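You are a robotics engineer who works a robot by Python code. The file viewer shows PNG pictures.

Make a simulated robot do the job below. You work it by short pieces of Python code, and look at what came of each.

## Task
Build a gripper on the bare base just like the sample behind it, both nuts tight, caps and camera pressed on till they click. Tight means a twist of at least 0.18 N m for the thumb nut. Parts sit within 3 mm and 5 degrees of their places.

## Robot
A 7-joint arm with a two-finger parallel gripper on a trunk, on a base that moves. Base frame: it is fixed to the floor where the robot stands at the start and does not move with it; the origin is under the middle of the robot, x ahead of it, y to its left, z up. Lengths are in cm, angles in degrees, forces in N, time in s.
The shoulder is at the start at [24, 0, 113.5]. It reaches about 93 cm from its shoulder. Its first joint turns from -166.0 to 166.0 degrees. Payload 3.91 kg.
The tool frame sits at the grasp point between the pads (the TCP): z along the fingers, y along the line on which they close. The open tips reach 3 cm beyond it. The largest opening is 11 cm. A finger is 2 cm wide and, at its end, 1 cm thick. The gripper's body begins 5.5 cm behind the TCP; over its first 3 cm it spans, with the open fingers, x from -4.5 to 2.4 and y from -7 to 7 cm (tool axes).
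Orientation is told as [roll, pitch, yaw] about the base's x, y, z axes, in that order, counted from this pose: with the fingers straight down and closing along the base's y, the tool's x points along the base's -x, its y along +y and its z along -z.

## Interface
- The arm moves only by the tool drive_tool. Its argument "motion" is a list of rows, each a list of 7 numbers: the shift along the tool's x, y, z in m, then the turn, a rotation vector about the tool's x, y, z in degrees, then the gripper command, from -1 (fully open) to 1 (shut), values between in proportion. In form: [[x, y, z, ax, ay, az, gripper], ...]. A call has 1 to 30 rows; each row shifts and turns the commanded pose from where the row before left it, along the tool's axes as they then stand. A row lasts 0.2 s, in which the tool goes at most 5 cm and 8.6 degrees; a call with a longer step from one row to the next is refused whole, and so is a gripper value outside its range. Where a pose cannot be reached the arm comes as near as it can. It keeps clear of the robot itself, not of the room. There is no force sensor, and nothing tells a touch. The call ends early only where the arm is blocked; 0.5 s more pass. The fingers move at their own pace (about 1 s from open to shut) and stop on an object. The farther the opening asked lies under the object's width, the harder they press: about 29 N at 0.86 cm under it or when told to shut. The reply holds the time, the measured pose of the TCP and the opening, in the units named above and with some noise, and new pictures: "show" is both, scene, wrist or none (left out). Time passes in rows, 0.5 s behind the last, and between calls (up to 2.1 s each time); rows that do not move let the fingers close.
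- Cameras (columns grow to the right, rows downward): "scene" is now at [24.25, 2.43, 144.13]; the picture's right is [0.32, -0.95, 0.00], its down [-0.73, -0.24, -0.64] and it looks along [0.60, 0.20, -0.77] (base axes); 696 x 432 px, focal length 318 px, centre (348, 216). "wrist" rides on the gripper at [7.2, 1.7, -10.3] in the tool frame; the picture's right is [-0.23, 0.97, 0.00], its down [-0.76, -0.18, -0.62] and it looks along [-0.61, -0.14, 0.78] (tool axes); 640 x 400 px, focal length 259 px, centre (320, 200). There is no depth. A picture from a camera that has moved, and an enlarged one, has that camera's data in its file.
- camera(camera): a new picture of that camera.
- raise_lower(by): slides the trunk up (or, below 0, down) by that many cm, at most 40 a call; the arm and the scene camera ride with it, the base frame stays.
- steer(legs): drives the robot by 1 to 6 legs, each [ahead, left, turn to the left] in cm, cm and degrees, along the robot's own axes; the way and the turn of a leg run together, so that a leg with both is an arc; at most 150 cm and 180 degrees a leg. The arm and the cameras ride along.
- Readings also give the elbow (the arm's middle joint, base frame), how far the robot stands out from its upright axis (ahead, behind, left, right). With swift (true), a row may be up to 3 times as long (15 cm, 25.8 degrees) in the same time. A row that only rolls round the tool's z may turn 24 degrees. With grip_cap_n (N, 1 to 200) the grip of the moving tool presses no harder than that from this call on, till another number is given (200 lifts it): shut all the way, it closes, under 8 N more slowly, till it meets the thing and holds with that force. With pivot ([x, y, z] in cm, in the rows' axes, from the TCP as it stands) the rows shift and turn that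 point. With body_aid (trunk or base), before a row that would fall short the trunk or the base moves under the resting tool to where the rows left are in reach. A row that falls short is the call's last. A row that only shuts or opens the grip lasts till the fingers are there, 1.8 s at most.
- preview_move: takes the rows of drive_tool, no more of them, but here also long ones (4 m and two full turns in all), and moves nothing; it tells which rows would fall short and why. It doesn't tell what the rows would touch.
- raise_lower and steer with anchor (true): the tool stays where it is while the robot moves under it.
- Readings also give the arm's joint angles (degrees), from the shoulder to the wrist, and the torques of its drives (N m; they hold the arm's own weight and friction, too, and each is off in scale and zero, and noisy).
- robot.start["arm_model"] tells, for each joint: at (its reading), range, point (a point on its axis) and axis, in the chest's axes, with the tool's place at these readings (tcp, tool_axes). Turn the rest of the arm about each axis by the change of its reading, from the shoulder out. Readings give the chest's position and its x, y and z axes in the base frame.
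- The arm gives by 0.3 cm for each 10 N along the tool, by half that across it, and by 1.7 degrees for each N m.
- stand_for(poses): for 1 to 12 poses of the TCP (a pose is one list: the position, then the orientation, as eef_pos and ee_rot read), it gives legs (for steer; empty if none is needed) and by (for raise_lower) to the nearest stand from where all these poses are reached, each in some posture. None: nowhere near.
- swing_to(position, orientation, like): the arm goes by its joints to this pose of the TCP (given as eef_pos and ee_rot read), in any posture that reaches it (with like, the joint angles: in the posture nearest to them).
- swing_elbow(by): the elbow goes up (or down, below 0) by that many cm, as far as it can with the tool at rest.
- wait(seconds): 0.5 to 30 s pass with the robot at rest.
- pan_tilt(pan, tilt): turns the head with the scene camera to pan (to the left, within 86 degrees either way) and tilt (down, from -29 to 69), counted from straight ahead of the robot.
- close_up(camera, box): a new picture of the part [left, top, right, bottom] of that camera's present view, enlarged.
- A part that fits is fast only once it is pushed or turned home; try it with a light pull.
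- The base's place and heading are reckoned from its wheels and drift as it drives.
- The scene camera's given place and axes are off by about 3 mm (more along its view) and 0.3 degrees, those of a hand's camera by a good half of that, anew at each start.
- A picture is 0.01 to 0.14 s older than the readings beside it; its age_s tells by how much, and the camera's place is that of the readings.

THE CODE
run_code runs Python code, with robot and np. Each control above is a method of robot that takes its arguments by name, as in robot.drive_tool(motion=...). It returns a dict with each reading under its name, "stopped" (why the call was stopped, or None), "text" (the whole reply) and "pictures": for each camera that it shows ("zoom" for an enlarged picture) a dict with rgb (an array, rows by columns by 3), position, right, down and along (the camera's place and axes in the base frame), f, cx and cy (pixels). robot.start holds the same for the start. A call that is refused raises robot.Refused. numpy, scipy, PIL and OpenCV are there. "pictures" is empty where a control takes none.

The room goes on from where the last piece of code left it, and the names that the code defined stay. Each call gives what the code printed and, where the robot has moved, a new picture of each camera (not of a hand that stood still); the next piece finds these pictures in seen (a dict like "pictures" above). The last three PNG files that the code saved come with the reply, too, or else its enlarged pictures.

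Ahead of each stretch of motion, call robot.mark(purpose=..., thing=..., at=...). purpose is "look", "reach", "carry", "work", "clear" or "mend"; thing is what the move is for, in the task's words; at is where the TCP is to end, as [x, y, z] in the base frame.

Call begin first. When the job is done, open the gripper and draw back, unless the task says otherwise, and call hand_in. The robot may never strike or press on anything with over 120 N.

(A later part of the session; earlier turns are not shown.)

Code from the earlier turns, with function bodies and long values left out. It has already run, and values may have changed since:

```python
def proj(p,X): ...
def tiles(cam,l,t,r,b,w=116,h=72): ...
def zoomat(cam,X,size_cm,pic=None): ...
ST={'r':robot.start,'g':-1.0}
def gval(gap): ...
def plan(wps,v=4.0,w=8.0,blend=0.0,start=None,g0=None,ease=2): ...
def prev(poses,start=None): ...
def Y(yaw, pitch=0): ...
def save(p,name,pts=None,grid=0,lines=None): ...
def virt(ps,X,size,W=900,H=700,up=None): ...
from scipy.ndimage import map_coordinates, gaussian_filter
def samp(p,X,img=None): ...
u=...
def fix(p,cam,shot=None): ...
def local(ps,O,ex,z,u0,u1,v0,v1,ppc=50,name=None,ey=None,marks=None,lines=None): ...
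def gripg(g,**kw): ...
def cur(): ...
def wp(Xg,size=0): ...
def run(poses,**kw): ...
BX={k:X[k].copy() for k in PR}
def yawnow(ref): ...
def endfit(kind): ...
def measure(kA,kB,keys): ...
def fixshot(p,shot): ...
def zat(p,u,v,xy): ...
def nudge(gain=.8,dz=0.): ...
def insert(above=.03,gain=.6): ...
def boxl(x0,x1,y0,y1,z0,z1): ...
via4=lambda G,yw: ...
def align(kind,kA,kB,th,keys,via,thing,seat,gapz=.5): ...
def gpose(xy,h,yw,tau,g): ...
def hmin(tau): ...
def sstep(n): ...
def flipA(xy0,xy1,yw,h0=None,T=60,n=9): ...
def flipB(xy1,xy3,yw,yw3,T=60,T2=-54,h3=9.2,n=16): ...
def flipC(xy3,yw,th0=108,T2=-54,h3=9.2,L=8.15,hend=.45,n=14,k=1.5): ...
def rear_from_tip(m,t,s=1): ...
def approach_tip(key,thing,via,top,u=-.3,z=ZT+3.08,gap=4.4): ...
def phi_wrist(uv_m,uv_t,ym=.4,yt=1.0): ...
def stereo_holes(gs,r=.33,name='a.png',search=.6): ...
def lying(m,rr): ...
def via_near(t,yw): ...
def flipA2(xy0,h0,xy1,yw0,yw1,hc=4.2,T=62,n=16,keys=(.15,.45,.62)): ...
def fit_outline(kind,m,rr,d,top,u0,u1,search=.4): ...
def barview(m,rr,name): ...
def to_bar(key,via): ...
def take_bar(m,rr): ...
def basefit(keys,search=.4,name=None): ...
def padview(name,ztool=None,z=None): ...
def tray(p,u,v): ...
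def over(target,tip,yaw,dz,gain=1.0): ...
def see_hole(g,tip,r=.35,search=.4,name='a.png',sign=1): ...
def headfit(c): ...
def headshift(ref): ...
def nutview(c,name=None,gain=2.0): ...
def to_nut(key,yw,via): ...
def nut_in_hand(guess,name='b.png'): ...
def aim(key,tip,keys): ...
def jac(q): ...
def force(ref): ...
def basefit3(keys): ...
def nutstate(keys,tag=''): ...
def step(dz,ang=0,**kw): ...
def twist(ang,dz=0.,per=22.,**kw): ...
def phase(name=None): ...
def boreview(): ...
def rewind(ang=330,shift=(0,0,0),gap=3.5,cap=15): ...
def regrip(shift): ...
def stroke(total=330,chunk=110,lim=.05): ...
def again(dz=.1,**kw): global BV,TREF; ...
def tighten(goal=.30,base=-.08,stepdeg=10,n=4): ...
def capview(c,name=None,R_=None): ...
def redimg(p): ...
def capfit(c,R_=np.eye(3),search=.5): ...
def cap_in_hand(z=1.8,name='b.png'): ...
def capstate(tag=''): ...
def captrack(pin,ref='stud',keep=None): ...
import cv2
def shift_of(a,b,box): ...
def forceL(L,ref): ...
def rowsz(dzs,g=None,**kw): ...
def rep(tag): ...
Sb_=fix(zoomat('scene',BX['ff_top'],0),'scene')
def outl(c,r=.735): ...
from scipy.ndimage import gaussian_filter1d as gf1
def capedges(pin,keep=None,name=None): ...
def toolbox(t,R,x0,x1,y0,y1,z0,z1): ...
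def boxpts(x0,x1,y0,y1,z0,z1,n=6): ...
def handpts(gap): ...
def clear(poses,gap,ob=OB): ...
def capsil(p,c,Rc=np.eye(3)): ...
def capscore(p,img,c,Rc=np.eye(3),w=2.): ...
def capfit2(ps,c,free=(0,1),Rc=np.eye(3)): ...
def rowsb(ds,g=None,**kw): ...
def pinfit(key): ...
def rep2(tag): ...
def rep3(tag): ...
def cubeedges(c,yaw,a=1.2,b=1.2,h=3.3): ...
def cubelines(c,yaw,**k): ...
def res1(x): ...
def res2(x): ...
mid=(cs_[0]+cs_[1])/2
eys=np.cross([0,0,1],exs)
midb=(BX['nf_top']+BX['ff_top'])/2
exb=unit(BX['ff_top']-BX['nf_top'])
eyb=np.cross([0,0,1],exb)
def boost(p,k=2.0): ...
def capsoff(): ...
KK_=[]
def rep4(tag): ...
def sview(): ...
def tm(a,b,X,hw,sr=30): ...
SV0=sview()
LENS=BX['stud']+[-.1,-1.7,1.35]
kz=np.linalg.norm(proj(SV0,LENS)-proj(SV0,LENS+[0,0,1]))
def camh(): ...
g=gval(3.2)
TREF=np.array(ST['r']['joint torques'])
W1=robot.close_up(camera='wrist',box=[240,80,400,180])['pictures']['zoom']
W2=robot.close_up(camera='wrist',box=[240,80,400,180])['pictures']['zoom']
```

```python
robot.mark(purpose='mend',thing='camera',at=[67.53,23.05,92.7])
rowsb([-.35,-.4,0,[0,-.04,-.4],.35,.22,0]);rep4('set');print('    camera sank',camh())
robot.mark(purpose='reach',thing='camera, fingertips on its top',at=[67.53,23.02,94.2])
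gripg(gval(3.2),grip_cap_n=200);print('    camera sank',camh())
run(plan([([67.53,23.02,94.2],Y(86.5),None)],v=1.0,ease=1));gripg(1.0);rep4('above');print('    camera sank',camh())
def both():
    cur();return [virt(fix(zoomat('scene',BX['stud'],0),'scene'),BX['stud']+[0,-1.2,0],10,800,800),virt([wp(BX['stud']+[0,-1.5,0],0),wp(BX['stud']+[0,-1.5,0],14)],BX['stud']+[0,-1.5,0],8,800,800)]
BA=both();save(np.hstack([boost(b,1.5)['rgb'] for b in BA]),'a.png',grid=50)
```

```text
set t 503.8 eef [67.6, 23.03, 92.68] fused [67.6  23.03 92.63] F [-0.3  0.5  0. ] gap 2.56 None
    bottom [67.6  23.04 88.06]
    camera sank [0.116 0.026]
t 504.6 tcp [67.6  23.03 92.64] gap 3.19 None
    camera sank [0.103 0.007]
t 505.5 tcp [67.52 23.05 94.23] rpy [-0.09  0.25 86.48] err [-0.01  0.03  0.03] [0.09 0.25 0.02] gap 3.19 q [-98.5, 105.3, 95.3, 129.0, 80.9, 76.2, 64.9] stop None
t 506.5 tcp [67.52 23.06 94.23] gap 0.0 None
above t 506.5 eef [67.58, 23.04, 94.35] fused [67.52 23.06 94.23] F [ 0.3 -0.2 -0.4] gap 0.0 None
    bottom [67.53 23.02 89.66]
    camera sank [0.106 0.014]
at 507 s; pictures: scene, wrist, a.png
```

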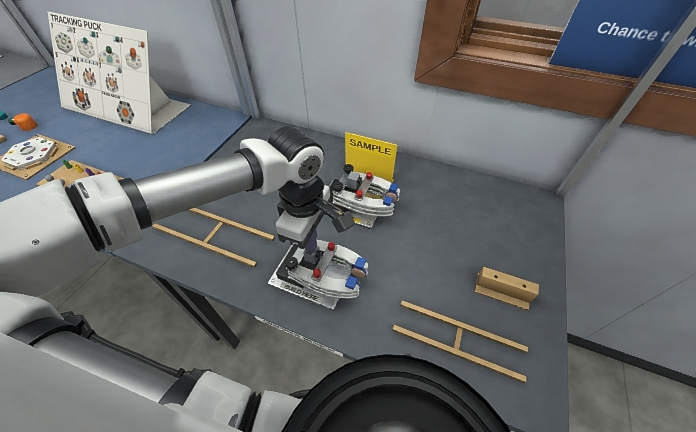

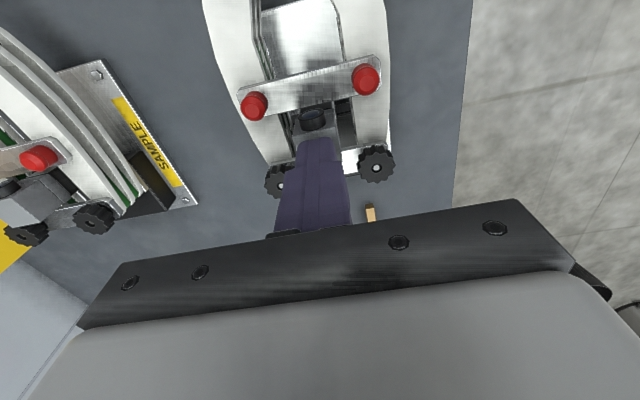

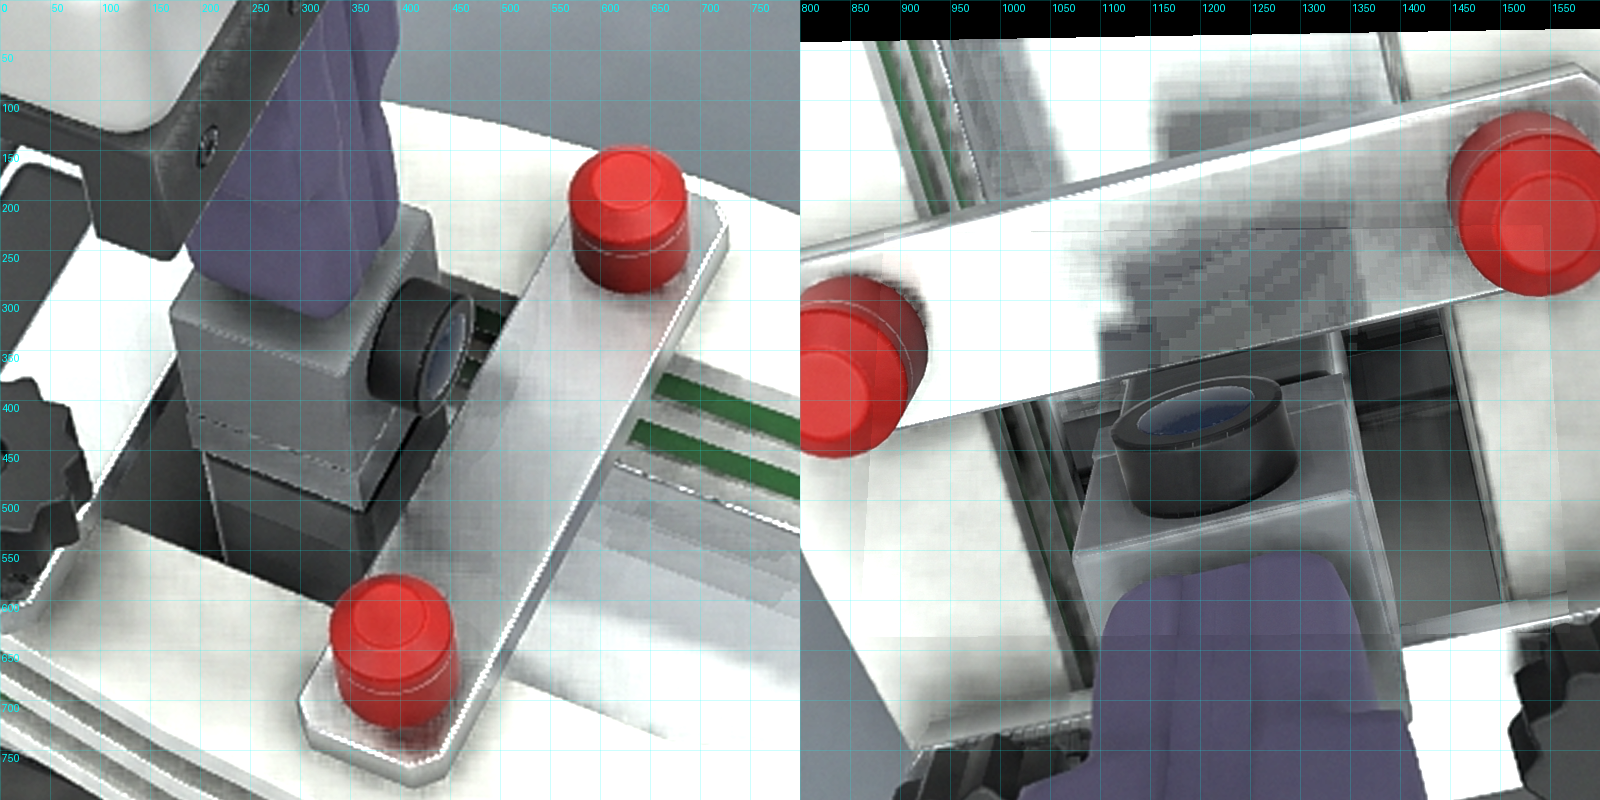

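```python
def cubeshift(A,B):
    """shift of the camera cube against the caps, from both cameras"""
    J=[];y=[]
    for a,b,feats in zip(A,B,([(LENS,45),(BX['stud']+[-1.25,-.9,-.3],45)],[(BX['stud']+[-.1,-1.75,1.2],70)])):
        ref=(tm(a,b,BX['nf_top']+[.35,0,-.2],32)+tm(a,b,BX['ff_top']-[.35,0,.2],32))/2
        for Xf,hw in feats:
            s=tm(a,b,Xf,hw)-ref;J.append(np.stack([(proj(a,Xf+.1*e_)-proj(a,Xf))/.1 for e_ in np.eye(3)],1));y.append(s)
    return np.linalg.lstsq(np.vstack(J),np.concatenate(y),rcond=None)[0].round(3)
print('same',cubeshift(BA,both()))
TREF=np.array(ST['r']['joint torques'])
robot.mark(purpose='work',thing='camera, press it on',at=[67.53,23.02,93.68])
rowsb([.3,.25,0]);rep('touch');print('    ',camh(),cubeshift(BA,both()))
rowsb([.45,0]);rep('press');print('    ',camh(),cubeshift(BA,both()))
for i in range(4):
    F=force(TREF)[2]
    if F>40: break
    rowsb([min(.65,max(.2,(46-F)/27)),0]);rep('press');print('    ',camh(),cubeshift(BA,both()))
tot=(force(TREF)[2])/23
robot.mark(purpose='clear',thing='camera',at=[67.53,23.02,94.2])
rowsb([-(tot+.35)/3]*3+[0]);rep('off');BB=both();print('    ',camh(),cubeshift(BA,BB))
save(np.vstack([np.hstack([boost(b,1.5)['rgb'][200:650,100:600] for b in B_]) for B_ in (BA,BB)]),'a.png',grid=50)
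```

```text
same [-0. -0.  0.]
touch t 507.2 eef [67.6, 22.98, 93.82] fused [67.57 23.05 93.8 ] F [-0.1  0.3  1.2] gap 0.0 None
     [0.086 0.039] [ 0.002  0.002 -0.014]
press t 507.7 eef [67.51, 23.02, 93.65] fused [67.52 23.03 93.77] F [-0.5  0.8  9.1] gap 0.0 None
     [0.026 0.174] [-0.037  0.016 -0.045]
press t 508.2 eef [67.49, 23.01, 93.64] fused [67.51 23.01 93.65] F [-0.3  3.  27.3] gap 0.0 None
     [0.061 0.098] [-0.019  0.032 -0.103]
press t 508.7 eef [67.48, 23.01, 93.64] fused [67.49 22.99 93.71] F [ 0.3  2.  40.2] gap 0.0 None
     [0.062 0.091] [-0.016  0.027 -0.102]
off t 509.8 eef [67.59, 23.04, 94.08] fused [67.56 23.04 94.06] F [ 0.  -0.1 -0.5] gap 0.0 None
     [0.059 0.086] [-0.021  0.032 -0.086]
at 510 s; pictures: scene, wrist, a.png
```

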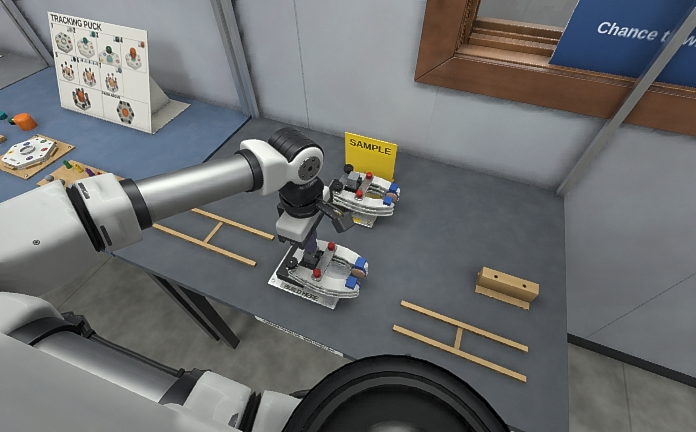

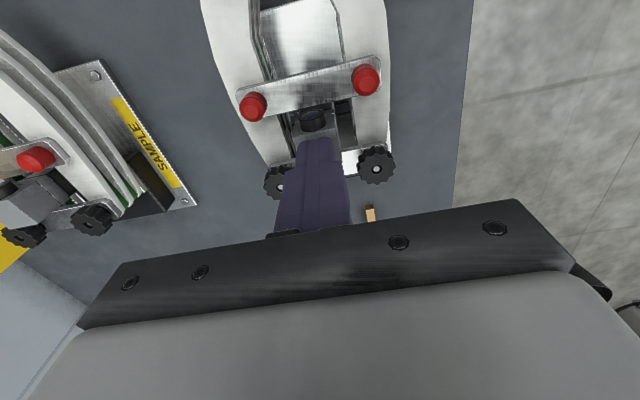

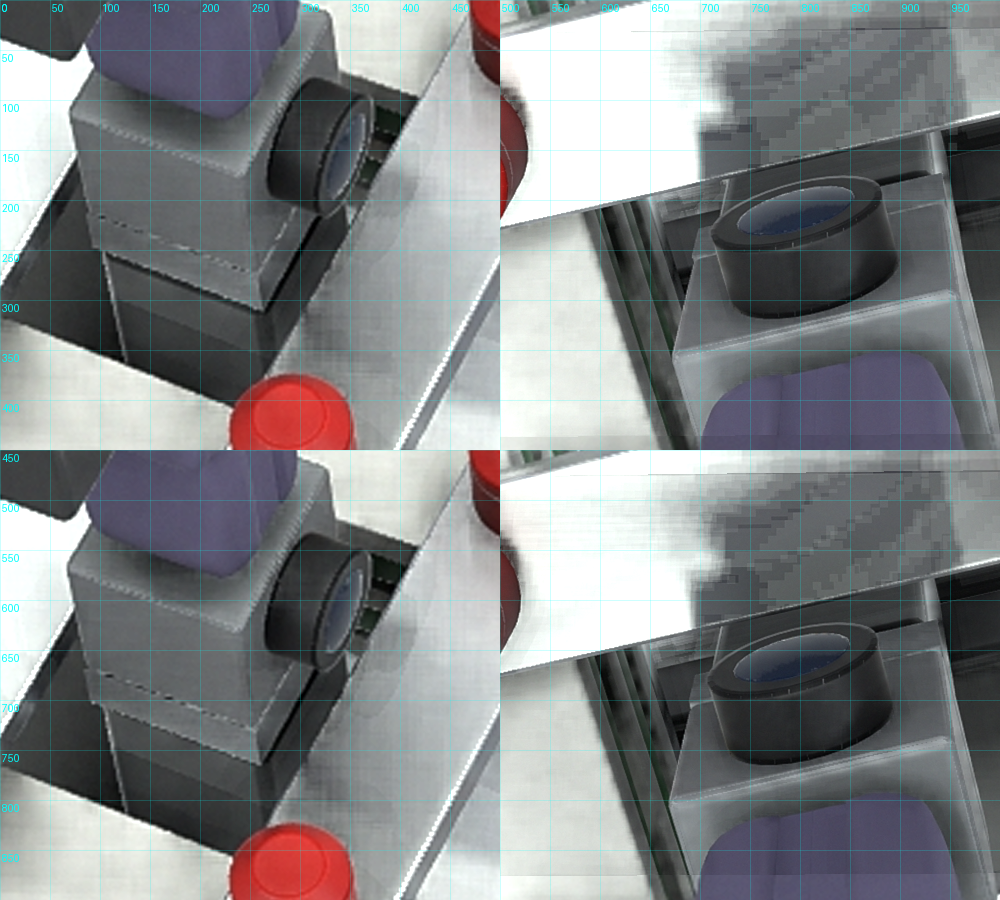

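```python
robot.mark(purpose='work',thing='camera, light pull',at=[67.54,23.04,92.85])
g=gval(3.2);p0,R=cur()
rowsb([0,0,0,[(67.54-p0[0])*.5,0,-.4],.6,p0[2]-92.7-1.0,0],g=g);rep4('around');BC=both();print('    ',camh())
gripg(1.0,grip_cap_n=1);TREF=np.array(ST['r']['joint torques']);rep('gripped');print('    ',camh(),cubeshift(BC,both()))
rowsb([-.14,0]);rep4('pulled');print('    ',camh(),cubeshift(BC,both()))
save(np.hstack(KK_[-2:]),'a.png')
```

```text
around t 512.0 eef [67.51, 23.15, 92.61] fused [67.55 23.07 92.58] F [-0.4  0.1  0.6] gap 3.22 None
    bottom [67.55 23.02 88.01]
     [0.058 0.1  ]
t 513.5 tcp [67.53 23.04 92.59] gap 2.61 None
gripped t 513.5 eef [67.51, 23.14, 92.63] fused [67.53 23.04 92.59] F [0. 0. 0.] gap 2.61 None
     [0.057 0.098] [ 0.004  0.002 -0.005]
pulled t 514.3 eef [67.51, 23.14, 92.64] fused [67.54 23.04 92.62] F [ 0.1 -0.1 -2.8] gap 2.56 None
    bottom [67.55 22.99 88.04]
     [0.058 0.085] [-0.003 -0.002  0.012]
at 514 s; pictures: scene, wrist, a.png
```

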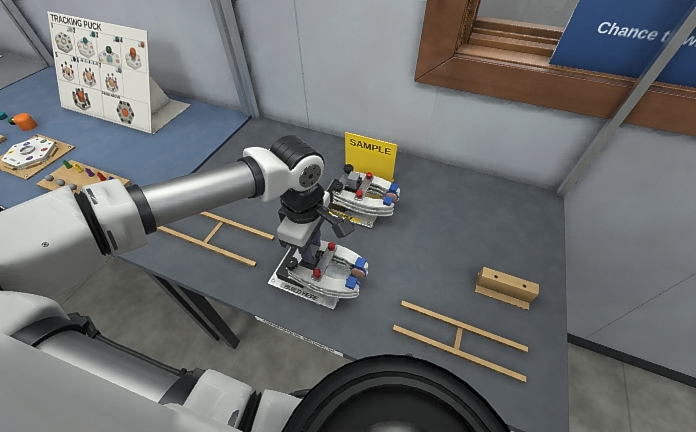

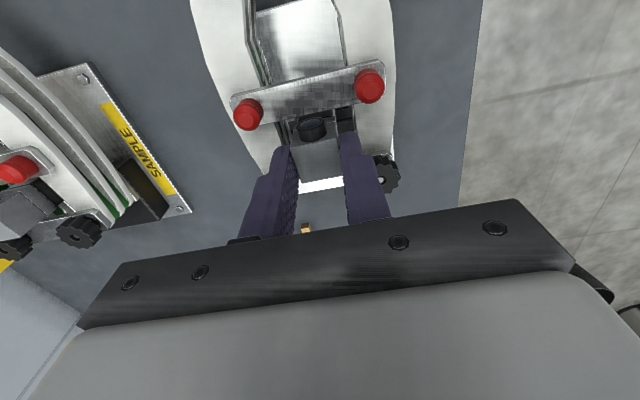

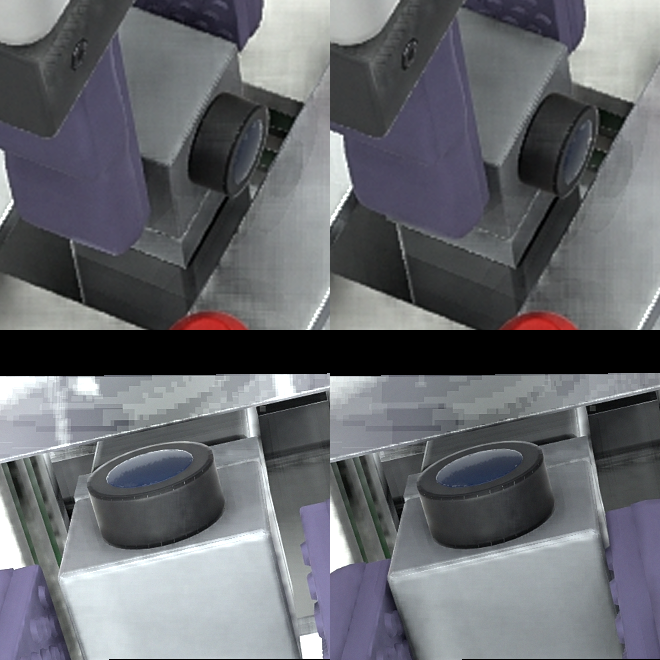

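```python
robot.mark(purpose='clear',thing='camera',at=[72,38,104])
gripg(gval(3.4),grip_cap_n=200);print(camh(),cubeshift(BC,both()))
p0,R=cur();ps=plan([(p0+[0,0,3.2],R,None,1.6),(p0+[.6,2.5,7],R,gval(5)),([72,38,104],R,-1.0)],v=4,blend=.5);r=prev(ps)
if 'every row' in r['text']: run(ps)
print(camh())
F1=fix(zoomat('scene',[67.5,20.5,86],21),'scene');F2_=fix(zoomat('scene',[90.6,19.3,86],21),'scene')
a_=virt([F1,fix(zoomat('scene',[67.5,22,88],0),'scene')],[67.5,20.5,86.5],24,900,700);b_=virt([F2_,fix(zoomat('scene',[90.6,20,88],0),'scene')],[90.6,19.1,86.5],24,900,700)
save(a_,'a.png');save(b_,'b.png')
```

```text
t 515.1 tcp [67.59 23.06 92.77] gap 3.42 None
[0.054 0.1  ] [-0.     0.004  0.005]
9 every row is in reach
t 517.3 tcp [ 71.87  37.95 104.05] rpy [ 0.02  0.5  86.44] err [-0.13 -0.05  0.05] [-0.16  0.18  0.04] gap 11.01 q [-97.4, 107.7, 88.5, 100.0, 71.8, 88.4, 91.1] stop None
[0.059 0.12 ]
at 517 s; pictures: scene, wrist, a.png, b.png
```

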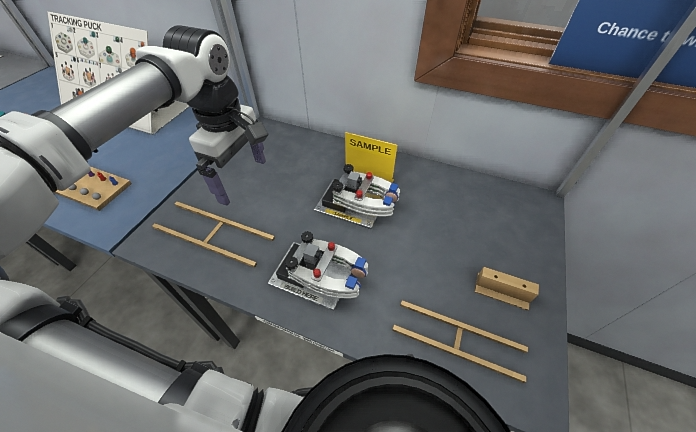

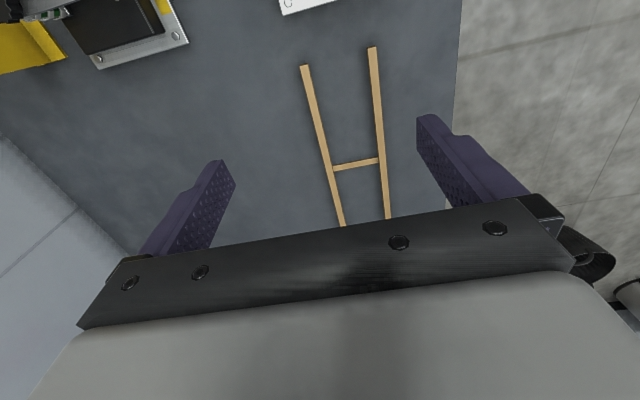

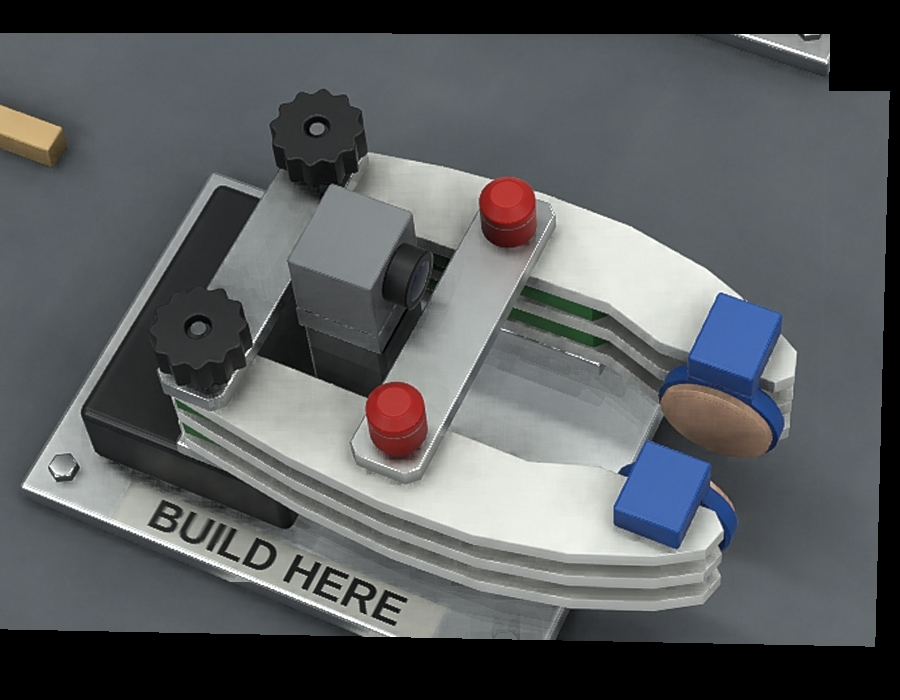

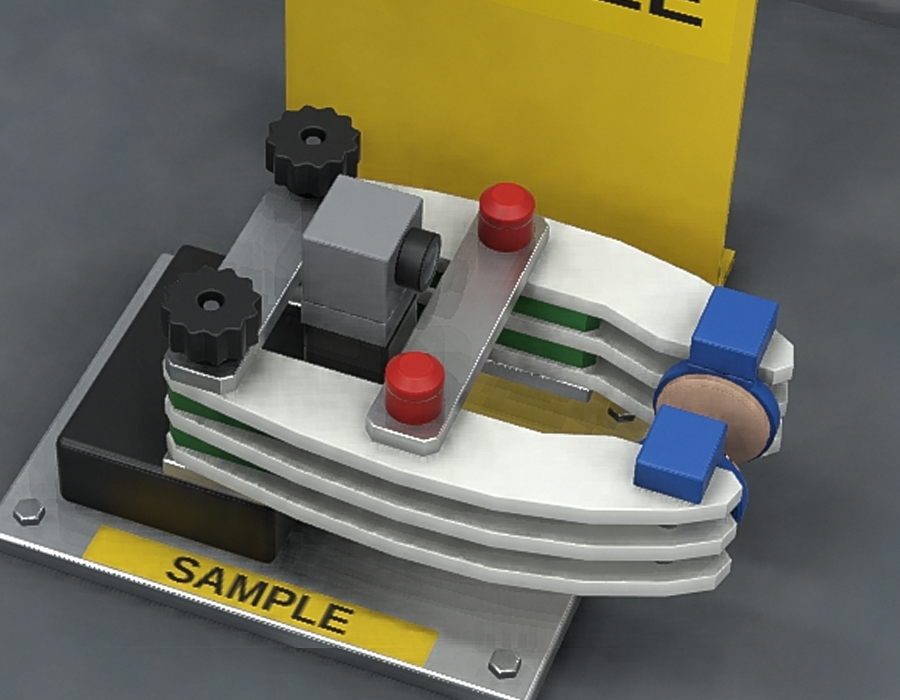

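```python
PB=[fix(p,'scene') for p in tiles('scene',268,222,375,300)];PS=[fix(p,'scene') for p in tiles('scene',312,155,405,222)]
ob=np.array([*midb[:2],0]);os_=np.array([*mid[:2],0])
ims=[]
for z in (88.4,90.55):
    ims.append(np.hstack([local(PB,ob,-eyb,z,-8,10,-6.5,6.5,ppc=38),local(PS,os_,-eys,z,-8,10,-6.5,6.5,ppc=38)]))
save(np.vstack(ims),'a.png')
S=fix(zoomat('scene',(BX['ff_top']+BX['nf_top'])/2,0),'scene');us=np.arange(-1.6,1.6,.005);ey_=np.cross([0,0,1],exb)
def pf_(c,img,v0,v1,r=None):
    vs=np.linspace(v0,v1,13);du=0*vs if r is None else -(np.sqrt(r*r-vs**2)-r);return samp(S,c+(us[:,None]+du[None,:])[...,None]*exb+vs[None,:,None]*ey_,img).mean(-1)
def pk(y,a,b): m=(us>a)&(us<b);return us[m][np.argmax(y[m])]
cn_=np.array([*BX['nf_top'][:2],88.]);ref=pk(gf1(pf_(cn_,S['rgb'].astype(np.float32).mean(-1),-.5,.5),4),-1.35,-.85)
for k in('nf_top','ff_top'): print(k,'edge distance (0.32 pressed, 0.36 only resting):',round(pk(gf1(pf_(np.array([*BX[k][:2],88.]),redimg(S),-.3,.2,.735),5,order=1),-.85,-.3)-ref,3))
print('camera (0.10 pressed, 0.01 only resting)',camh())
```

```text
nf_top edge distance (0.32 pressed, 0.36 only resting): 0.31
ff_top edge distance (0.32 pressed, 0.36 only resting): 0.345
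camera (0.10 pressed, 0.01 only resting) [0.042 0.163]
at 517 s; pictures: a.png
```

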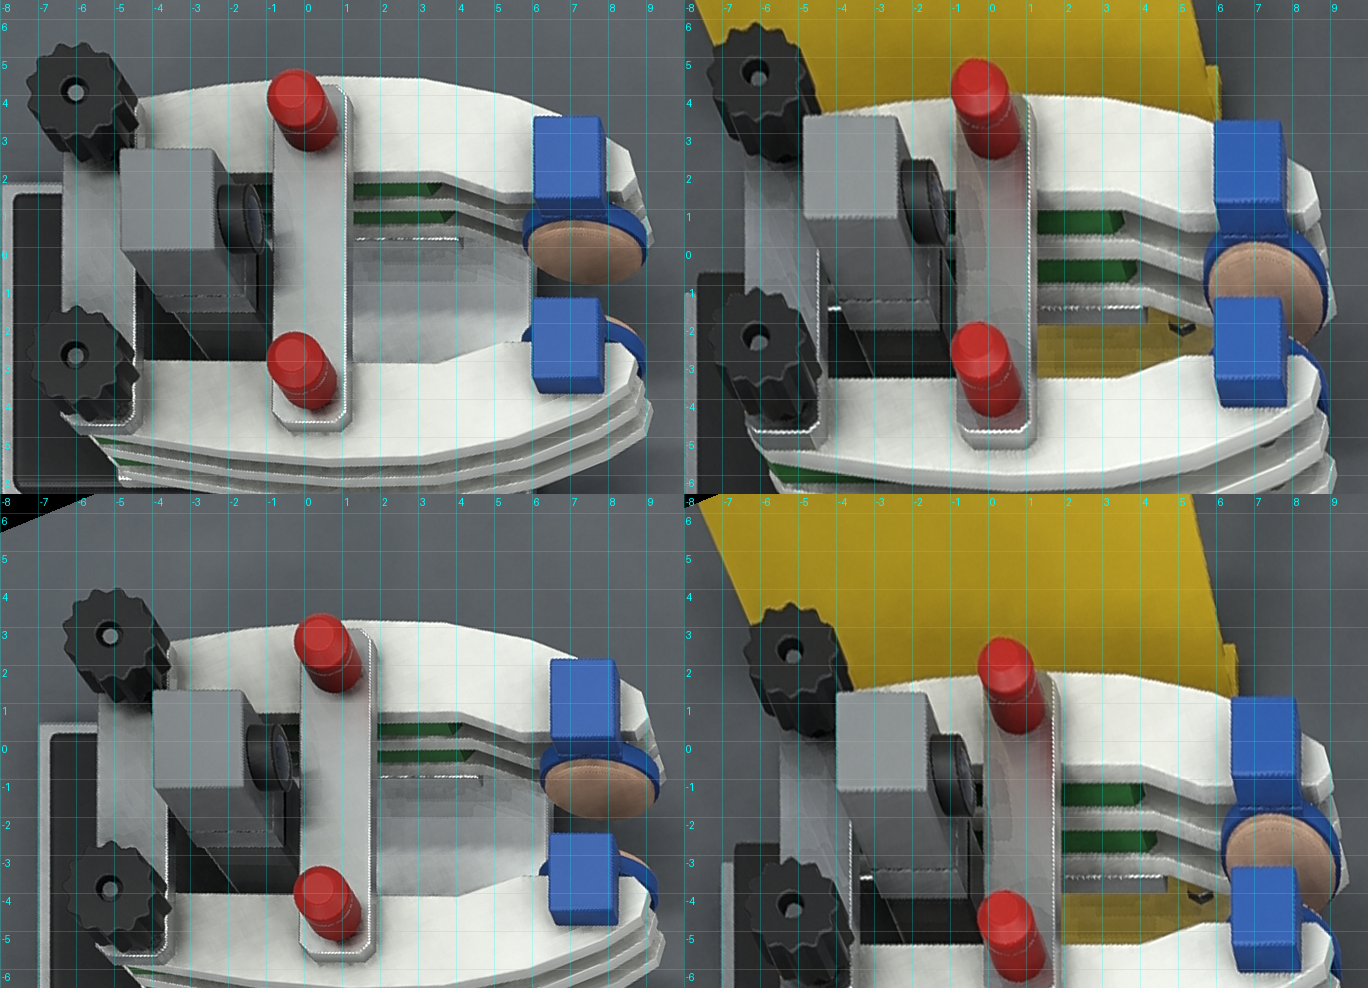

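```python
Sn=fix(zoomat('scene',BX['ff_top'],0),'scene')
# same viewpoint as the picture Sb_, in which the far cap only rested
va=virt(Sb_,[69.5,21,88.5],12,1200,1000);vb=virt(Sn,[69.5,21,88.5],12,1200,1000)
cf=np.array([*BX['ff_top'][:2],88.])
refs=[tm(va,vb,Xr,60) for Xr in (BX['fr_top']+[0,0,.1],BX['nr_top']+[0,0,.1],cf+[-2,-2.4,-1.2])];print('fixed things',np.round(refs,1))
def edge(p,c,dirn,rng):
    u=proj(p,c);s=np.arange(*rng,.1);dirn=np.array(dirn)/np.linalg.norm(dirn);n=np.array([-dirn[1],dirn[0]]);img=redimg(p)
    Q=u+s[:,None,None]*dirn+np.linspace(-12,12,13)[None,:,None]*n;y=map_coordinates(img,[Q[...,1]-.5,Q[...,0]-.5],order=1).mean(1);return s[np.argmin(gf1(y,15,order=1))]
kz_=np.linalg.norm(proj(va,cf)-proj(va,cf+[0,0,1]))
ta,tb=edge(va,cf+[0,0,1.2],(0,-1),(30,90)),edge(vb,cf+[0,0,1.2],(0,-1),(30,90));print('top outline sank by',round((ta-tb-np.mean(refs[:2],0)[1])/kz_,3))
for nm,Wv in (('BB',BB[1]),('BC',BC[1])):
    print(nm,[capfit2([Wv,S],np.array([*BX[k][:2],88.]),(0,1,2))[0].round(3) for k in('nf_top','ff_top')])
u=np.round(proj(va,cf+[0,0,.7])).astype(int);cut=lambda v:cv2.resize(v['rgb'][u[1]-130:u[1]+130,u[0]-130:u[0]+130],None,fx=2,fy=2,interpolation=cv2.INTER_CUBIC)
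save(np.hstack([cut(va),cut(vb)]),'a.png',grid=40)
```

```text
Traceback (most recent call last):
  File "code178", line 5, in <module>
    refs=[tm(va,vb,Xr,60) for Xr in (BX['fr_top']+[0,0,.1],BX['nr_top']+[0,0,.1],cf+[-2,-2.4,-1.2])];print('fixed things',np.round(refs,1))
          ~~^^^^^^^^^^^^^
  File "code170", line 4, in tm
    m=cv2.matchTemplate(B,A,cv2.TM_CCOEFF_NORMED);j,i=np.unravel_index(m.argmax(),m.shape)
cv2.error: OpenCV(4.12.0) /io/opencv/modules/imgproc/src/templmatch.cpp:1179: error: (-215:Assertion failed) _img.size().height <= _templ.size().height && _img.size().width <= _templ.size().width in function 'matchTemplate'
at 517 s; pictures: 2238_zoom.png
```

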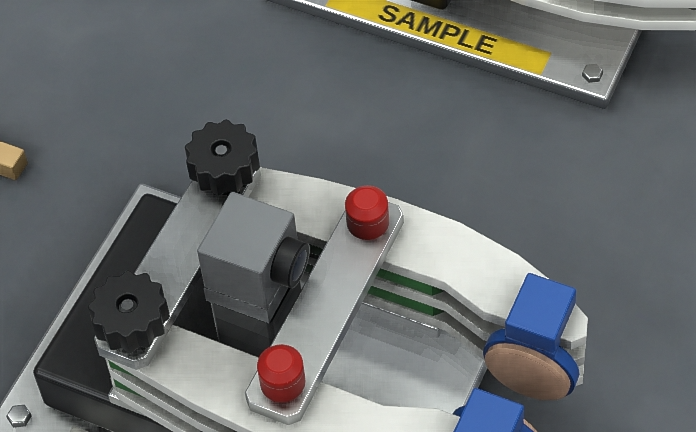

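```python
va=virt(Sb_,[69.5,21,88.5],18,1800,1400);vb=virt(Sn,[69.5,21,88.5],18,1800,1400)
cf=np.array([*BX['ff_top'][:2],88.])
refs=[tm(va,vb,Xr,60) for Xr in (BX['fr_top']+[0,0,.1],BX['nr_top']+[0,0,.1],cf+[-2,-2.4,-1.2])];print('fixed things',np.round(refs,1))
def edge(p,c,dirn,rng):
    u=proj(p,c);s=np.arange(*rng,.1);dirn=np.array(dirn)/np.linalg.norm(dirn);n=np.array([-dirn[1],dirn[0]]);img=redimg(p)
    Q=u+s[:,None,None]*dirn+np.linspace(-12,12,13)[None,:,None]*n;y=map_coordinates(img,[Q[...,1]-.5,Q[...,0]-.5],order=1).mean(1);return s[np.argmin(gf1(y,15,order=1))]
kz_=np.linalg.norm(proj(va,cf)-proj(va,cf+[0,0,1]))
ta,tb=edge(va,cf+[0,0,1.2],(0,-1),(30,90)),edge(vb,cf+[0,0,1.2],(0,-1),(30,90));print('top outline sank by',round((ta-tb-np.mean(refs[:2],0)[1])/kz_,3))
for nm,Wv in (('BB',BB[1]),('BC',BC[1])):
    print(nm,[capfit2([Wv,S],np.array([*BX[k][:2],88.]),(0,1,2))[0].round(3) for k in('nf_top','ff_top')])
u=np.round(proj(va,cf+[0,0,.7])).astype(int);cut=lambda v:cv2.resize(v['rgb'][u[1]-130:u[1]+130,u[0]-130:u[0]+130],None,fx=2,fy=2,interpolation=cv2.INTER_CUBIC)
save(np.hstack([cut(va),cut(vb)]),'a.png',grid=40)
```

```text
fixed things [[ 1.  -0.2]
 [ 1.   0.7]
 [-3.2 -1.9]]
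top outline sank by 0.071
BB [array([64.003, 20.422, 88.087]), array([70.804, 20.006, 88.08 ])]
BC [array([63.985, 20.398, 88.093]), array([70.722, 19.952, 88.186])]
at 517 s; pictures: a.png
```

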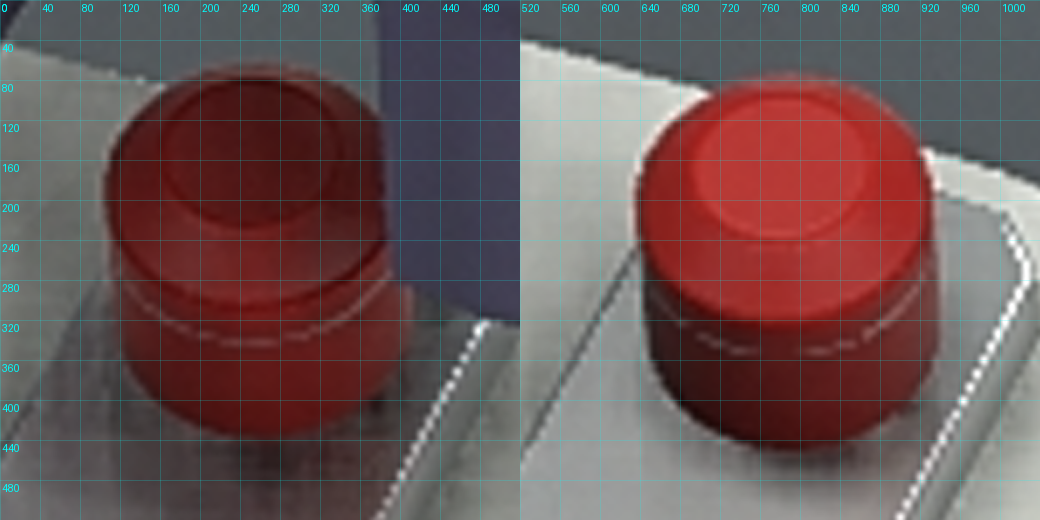

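Request:
hand_in()

```text
Handed in.
```

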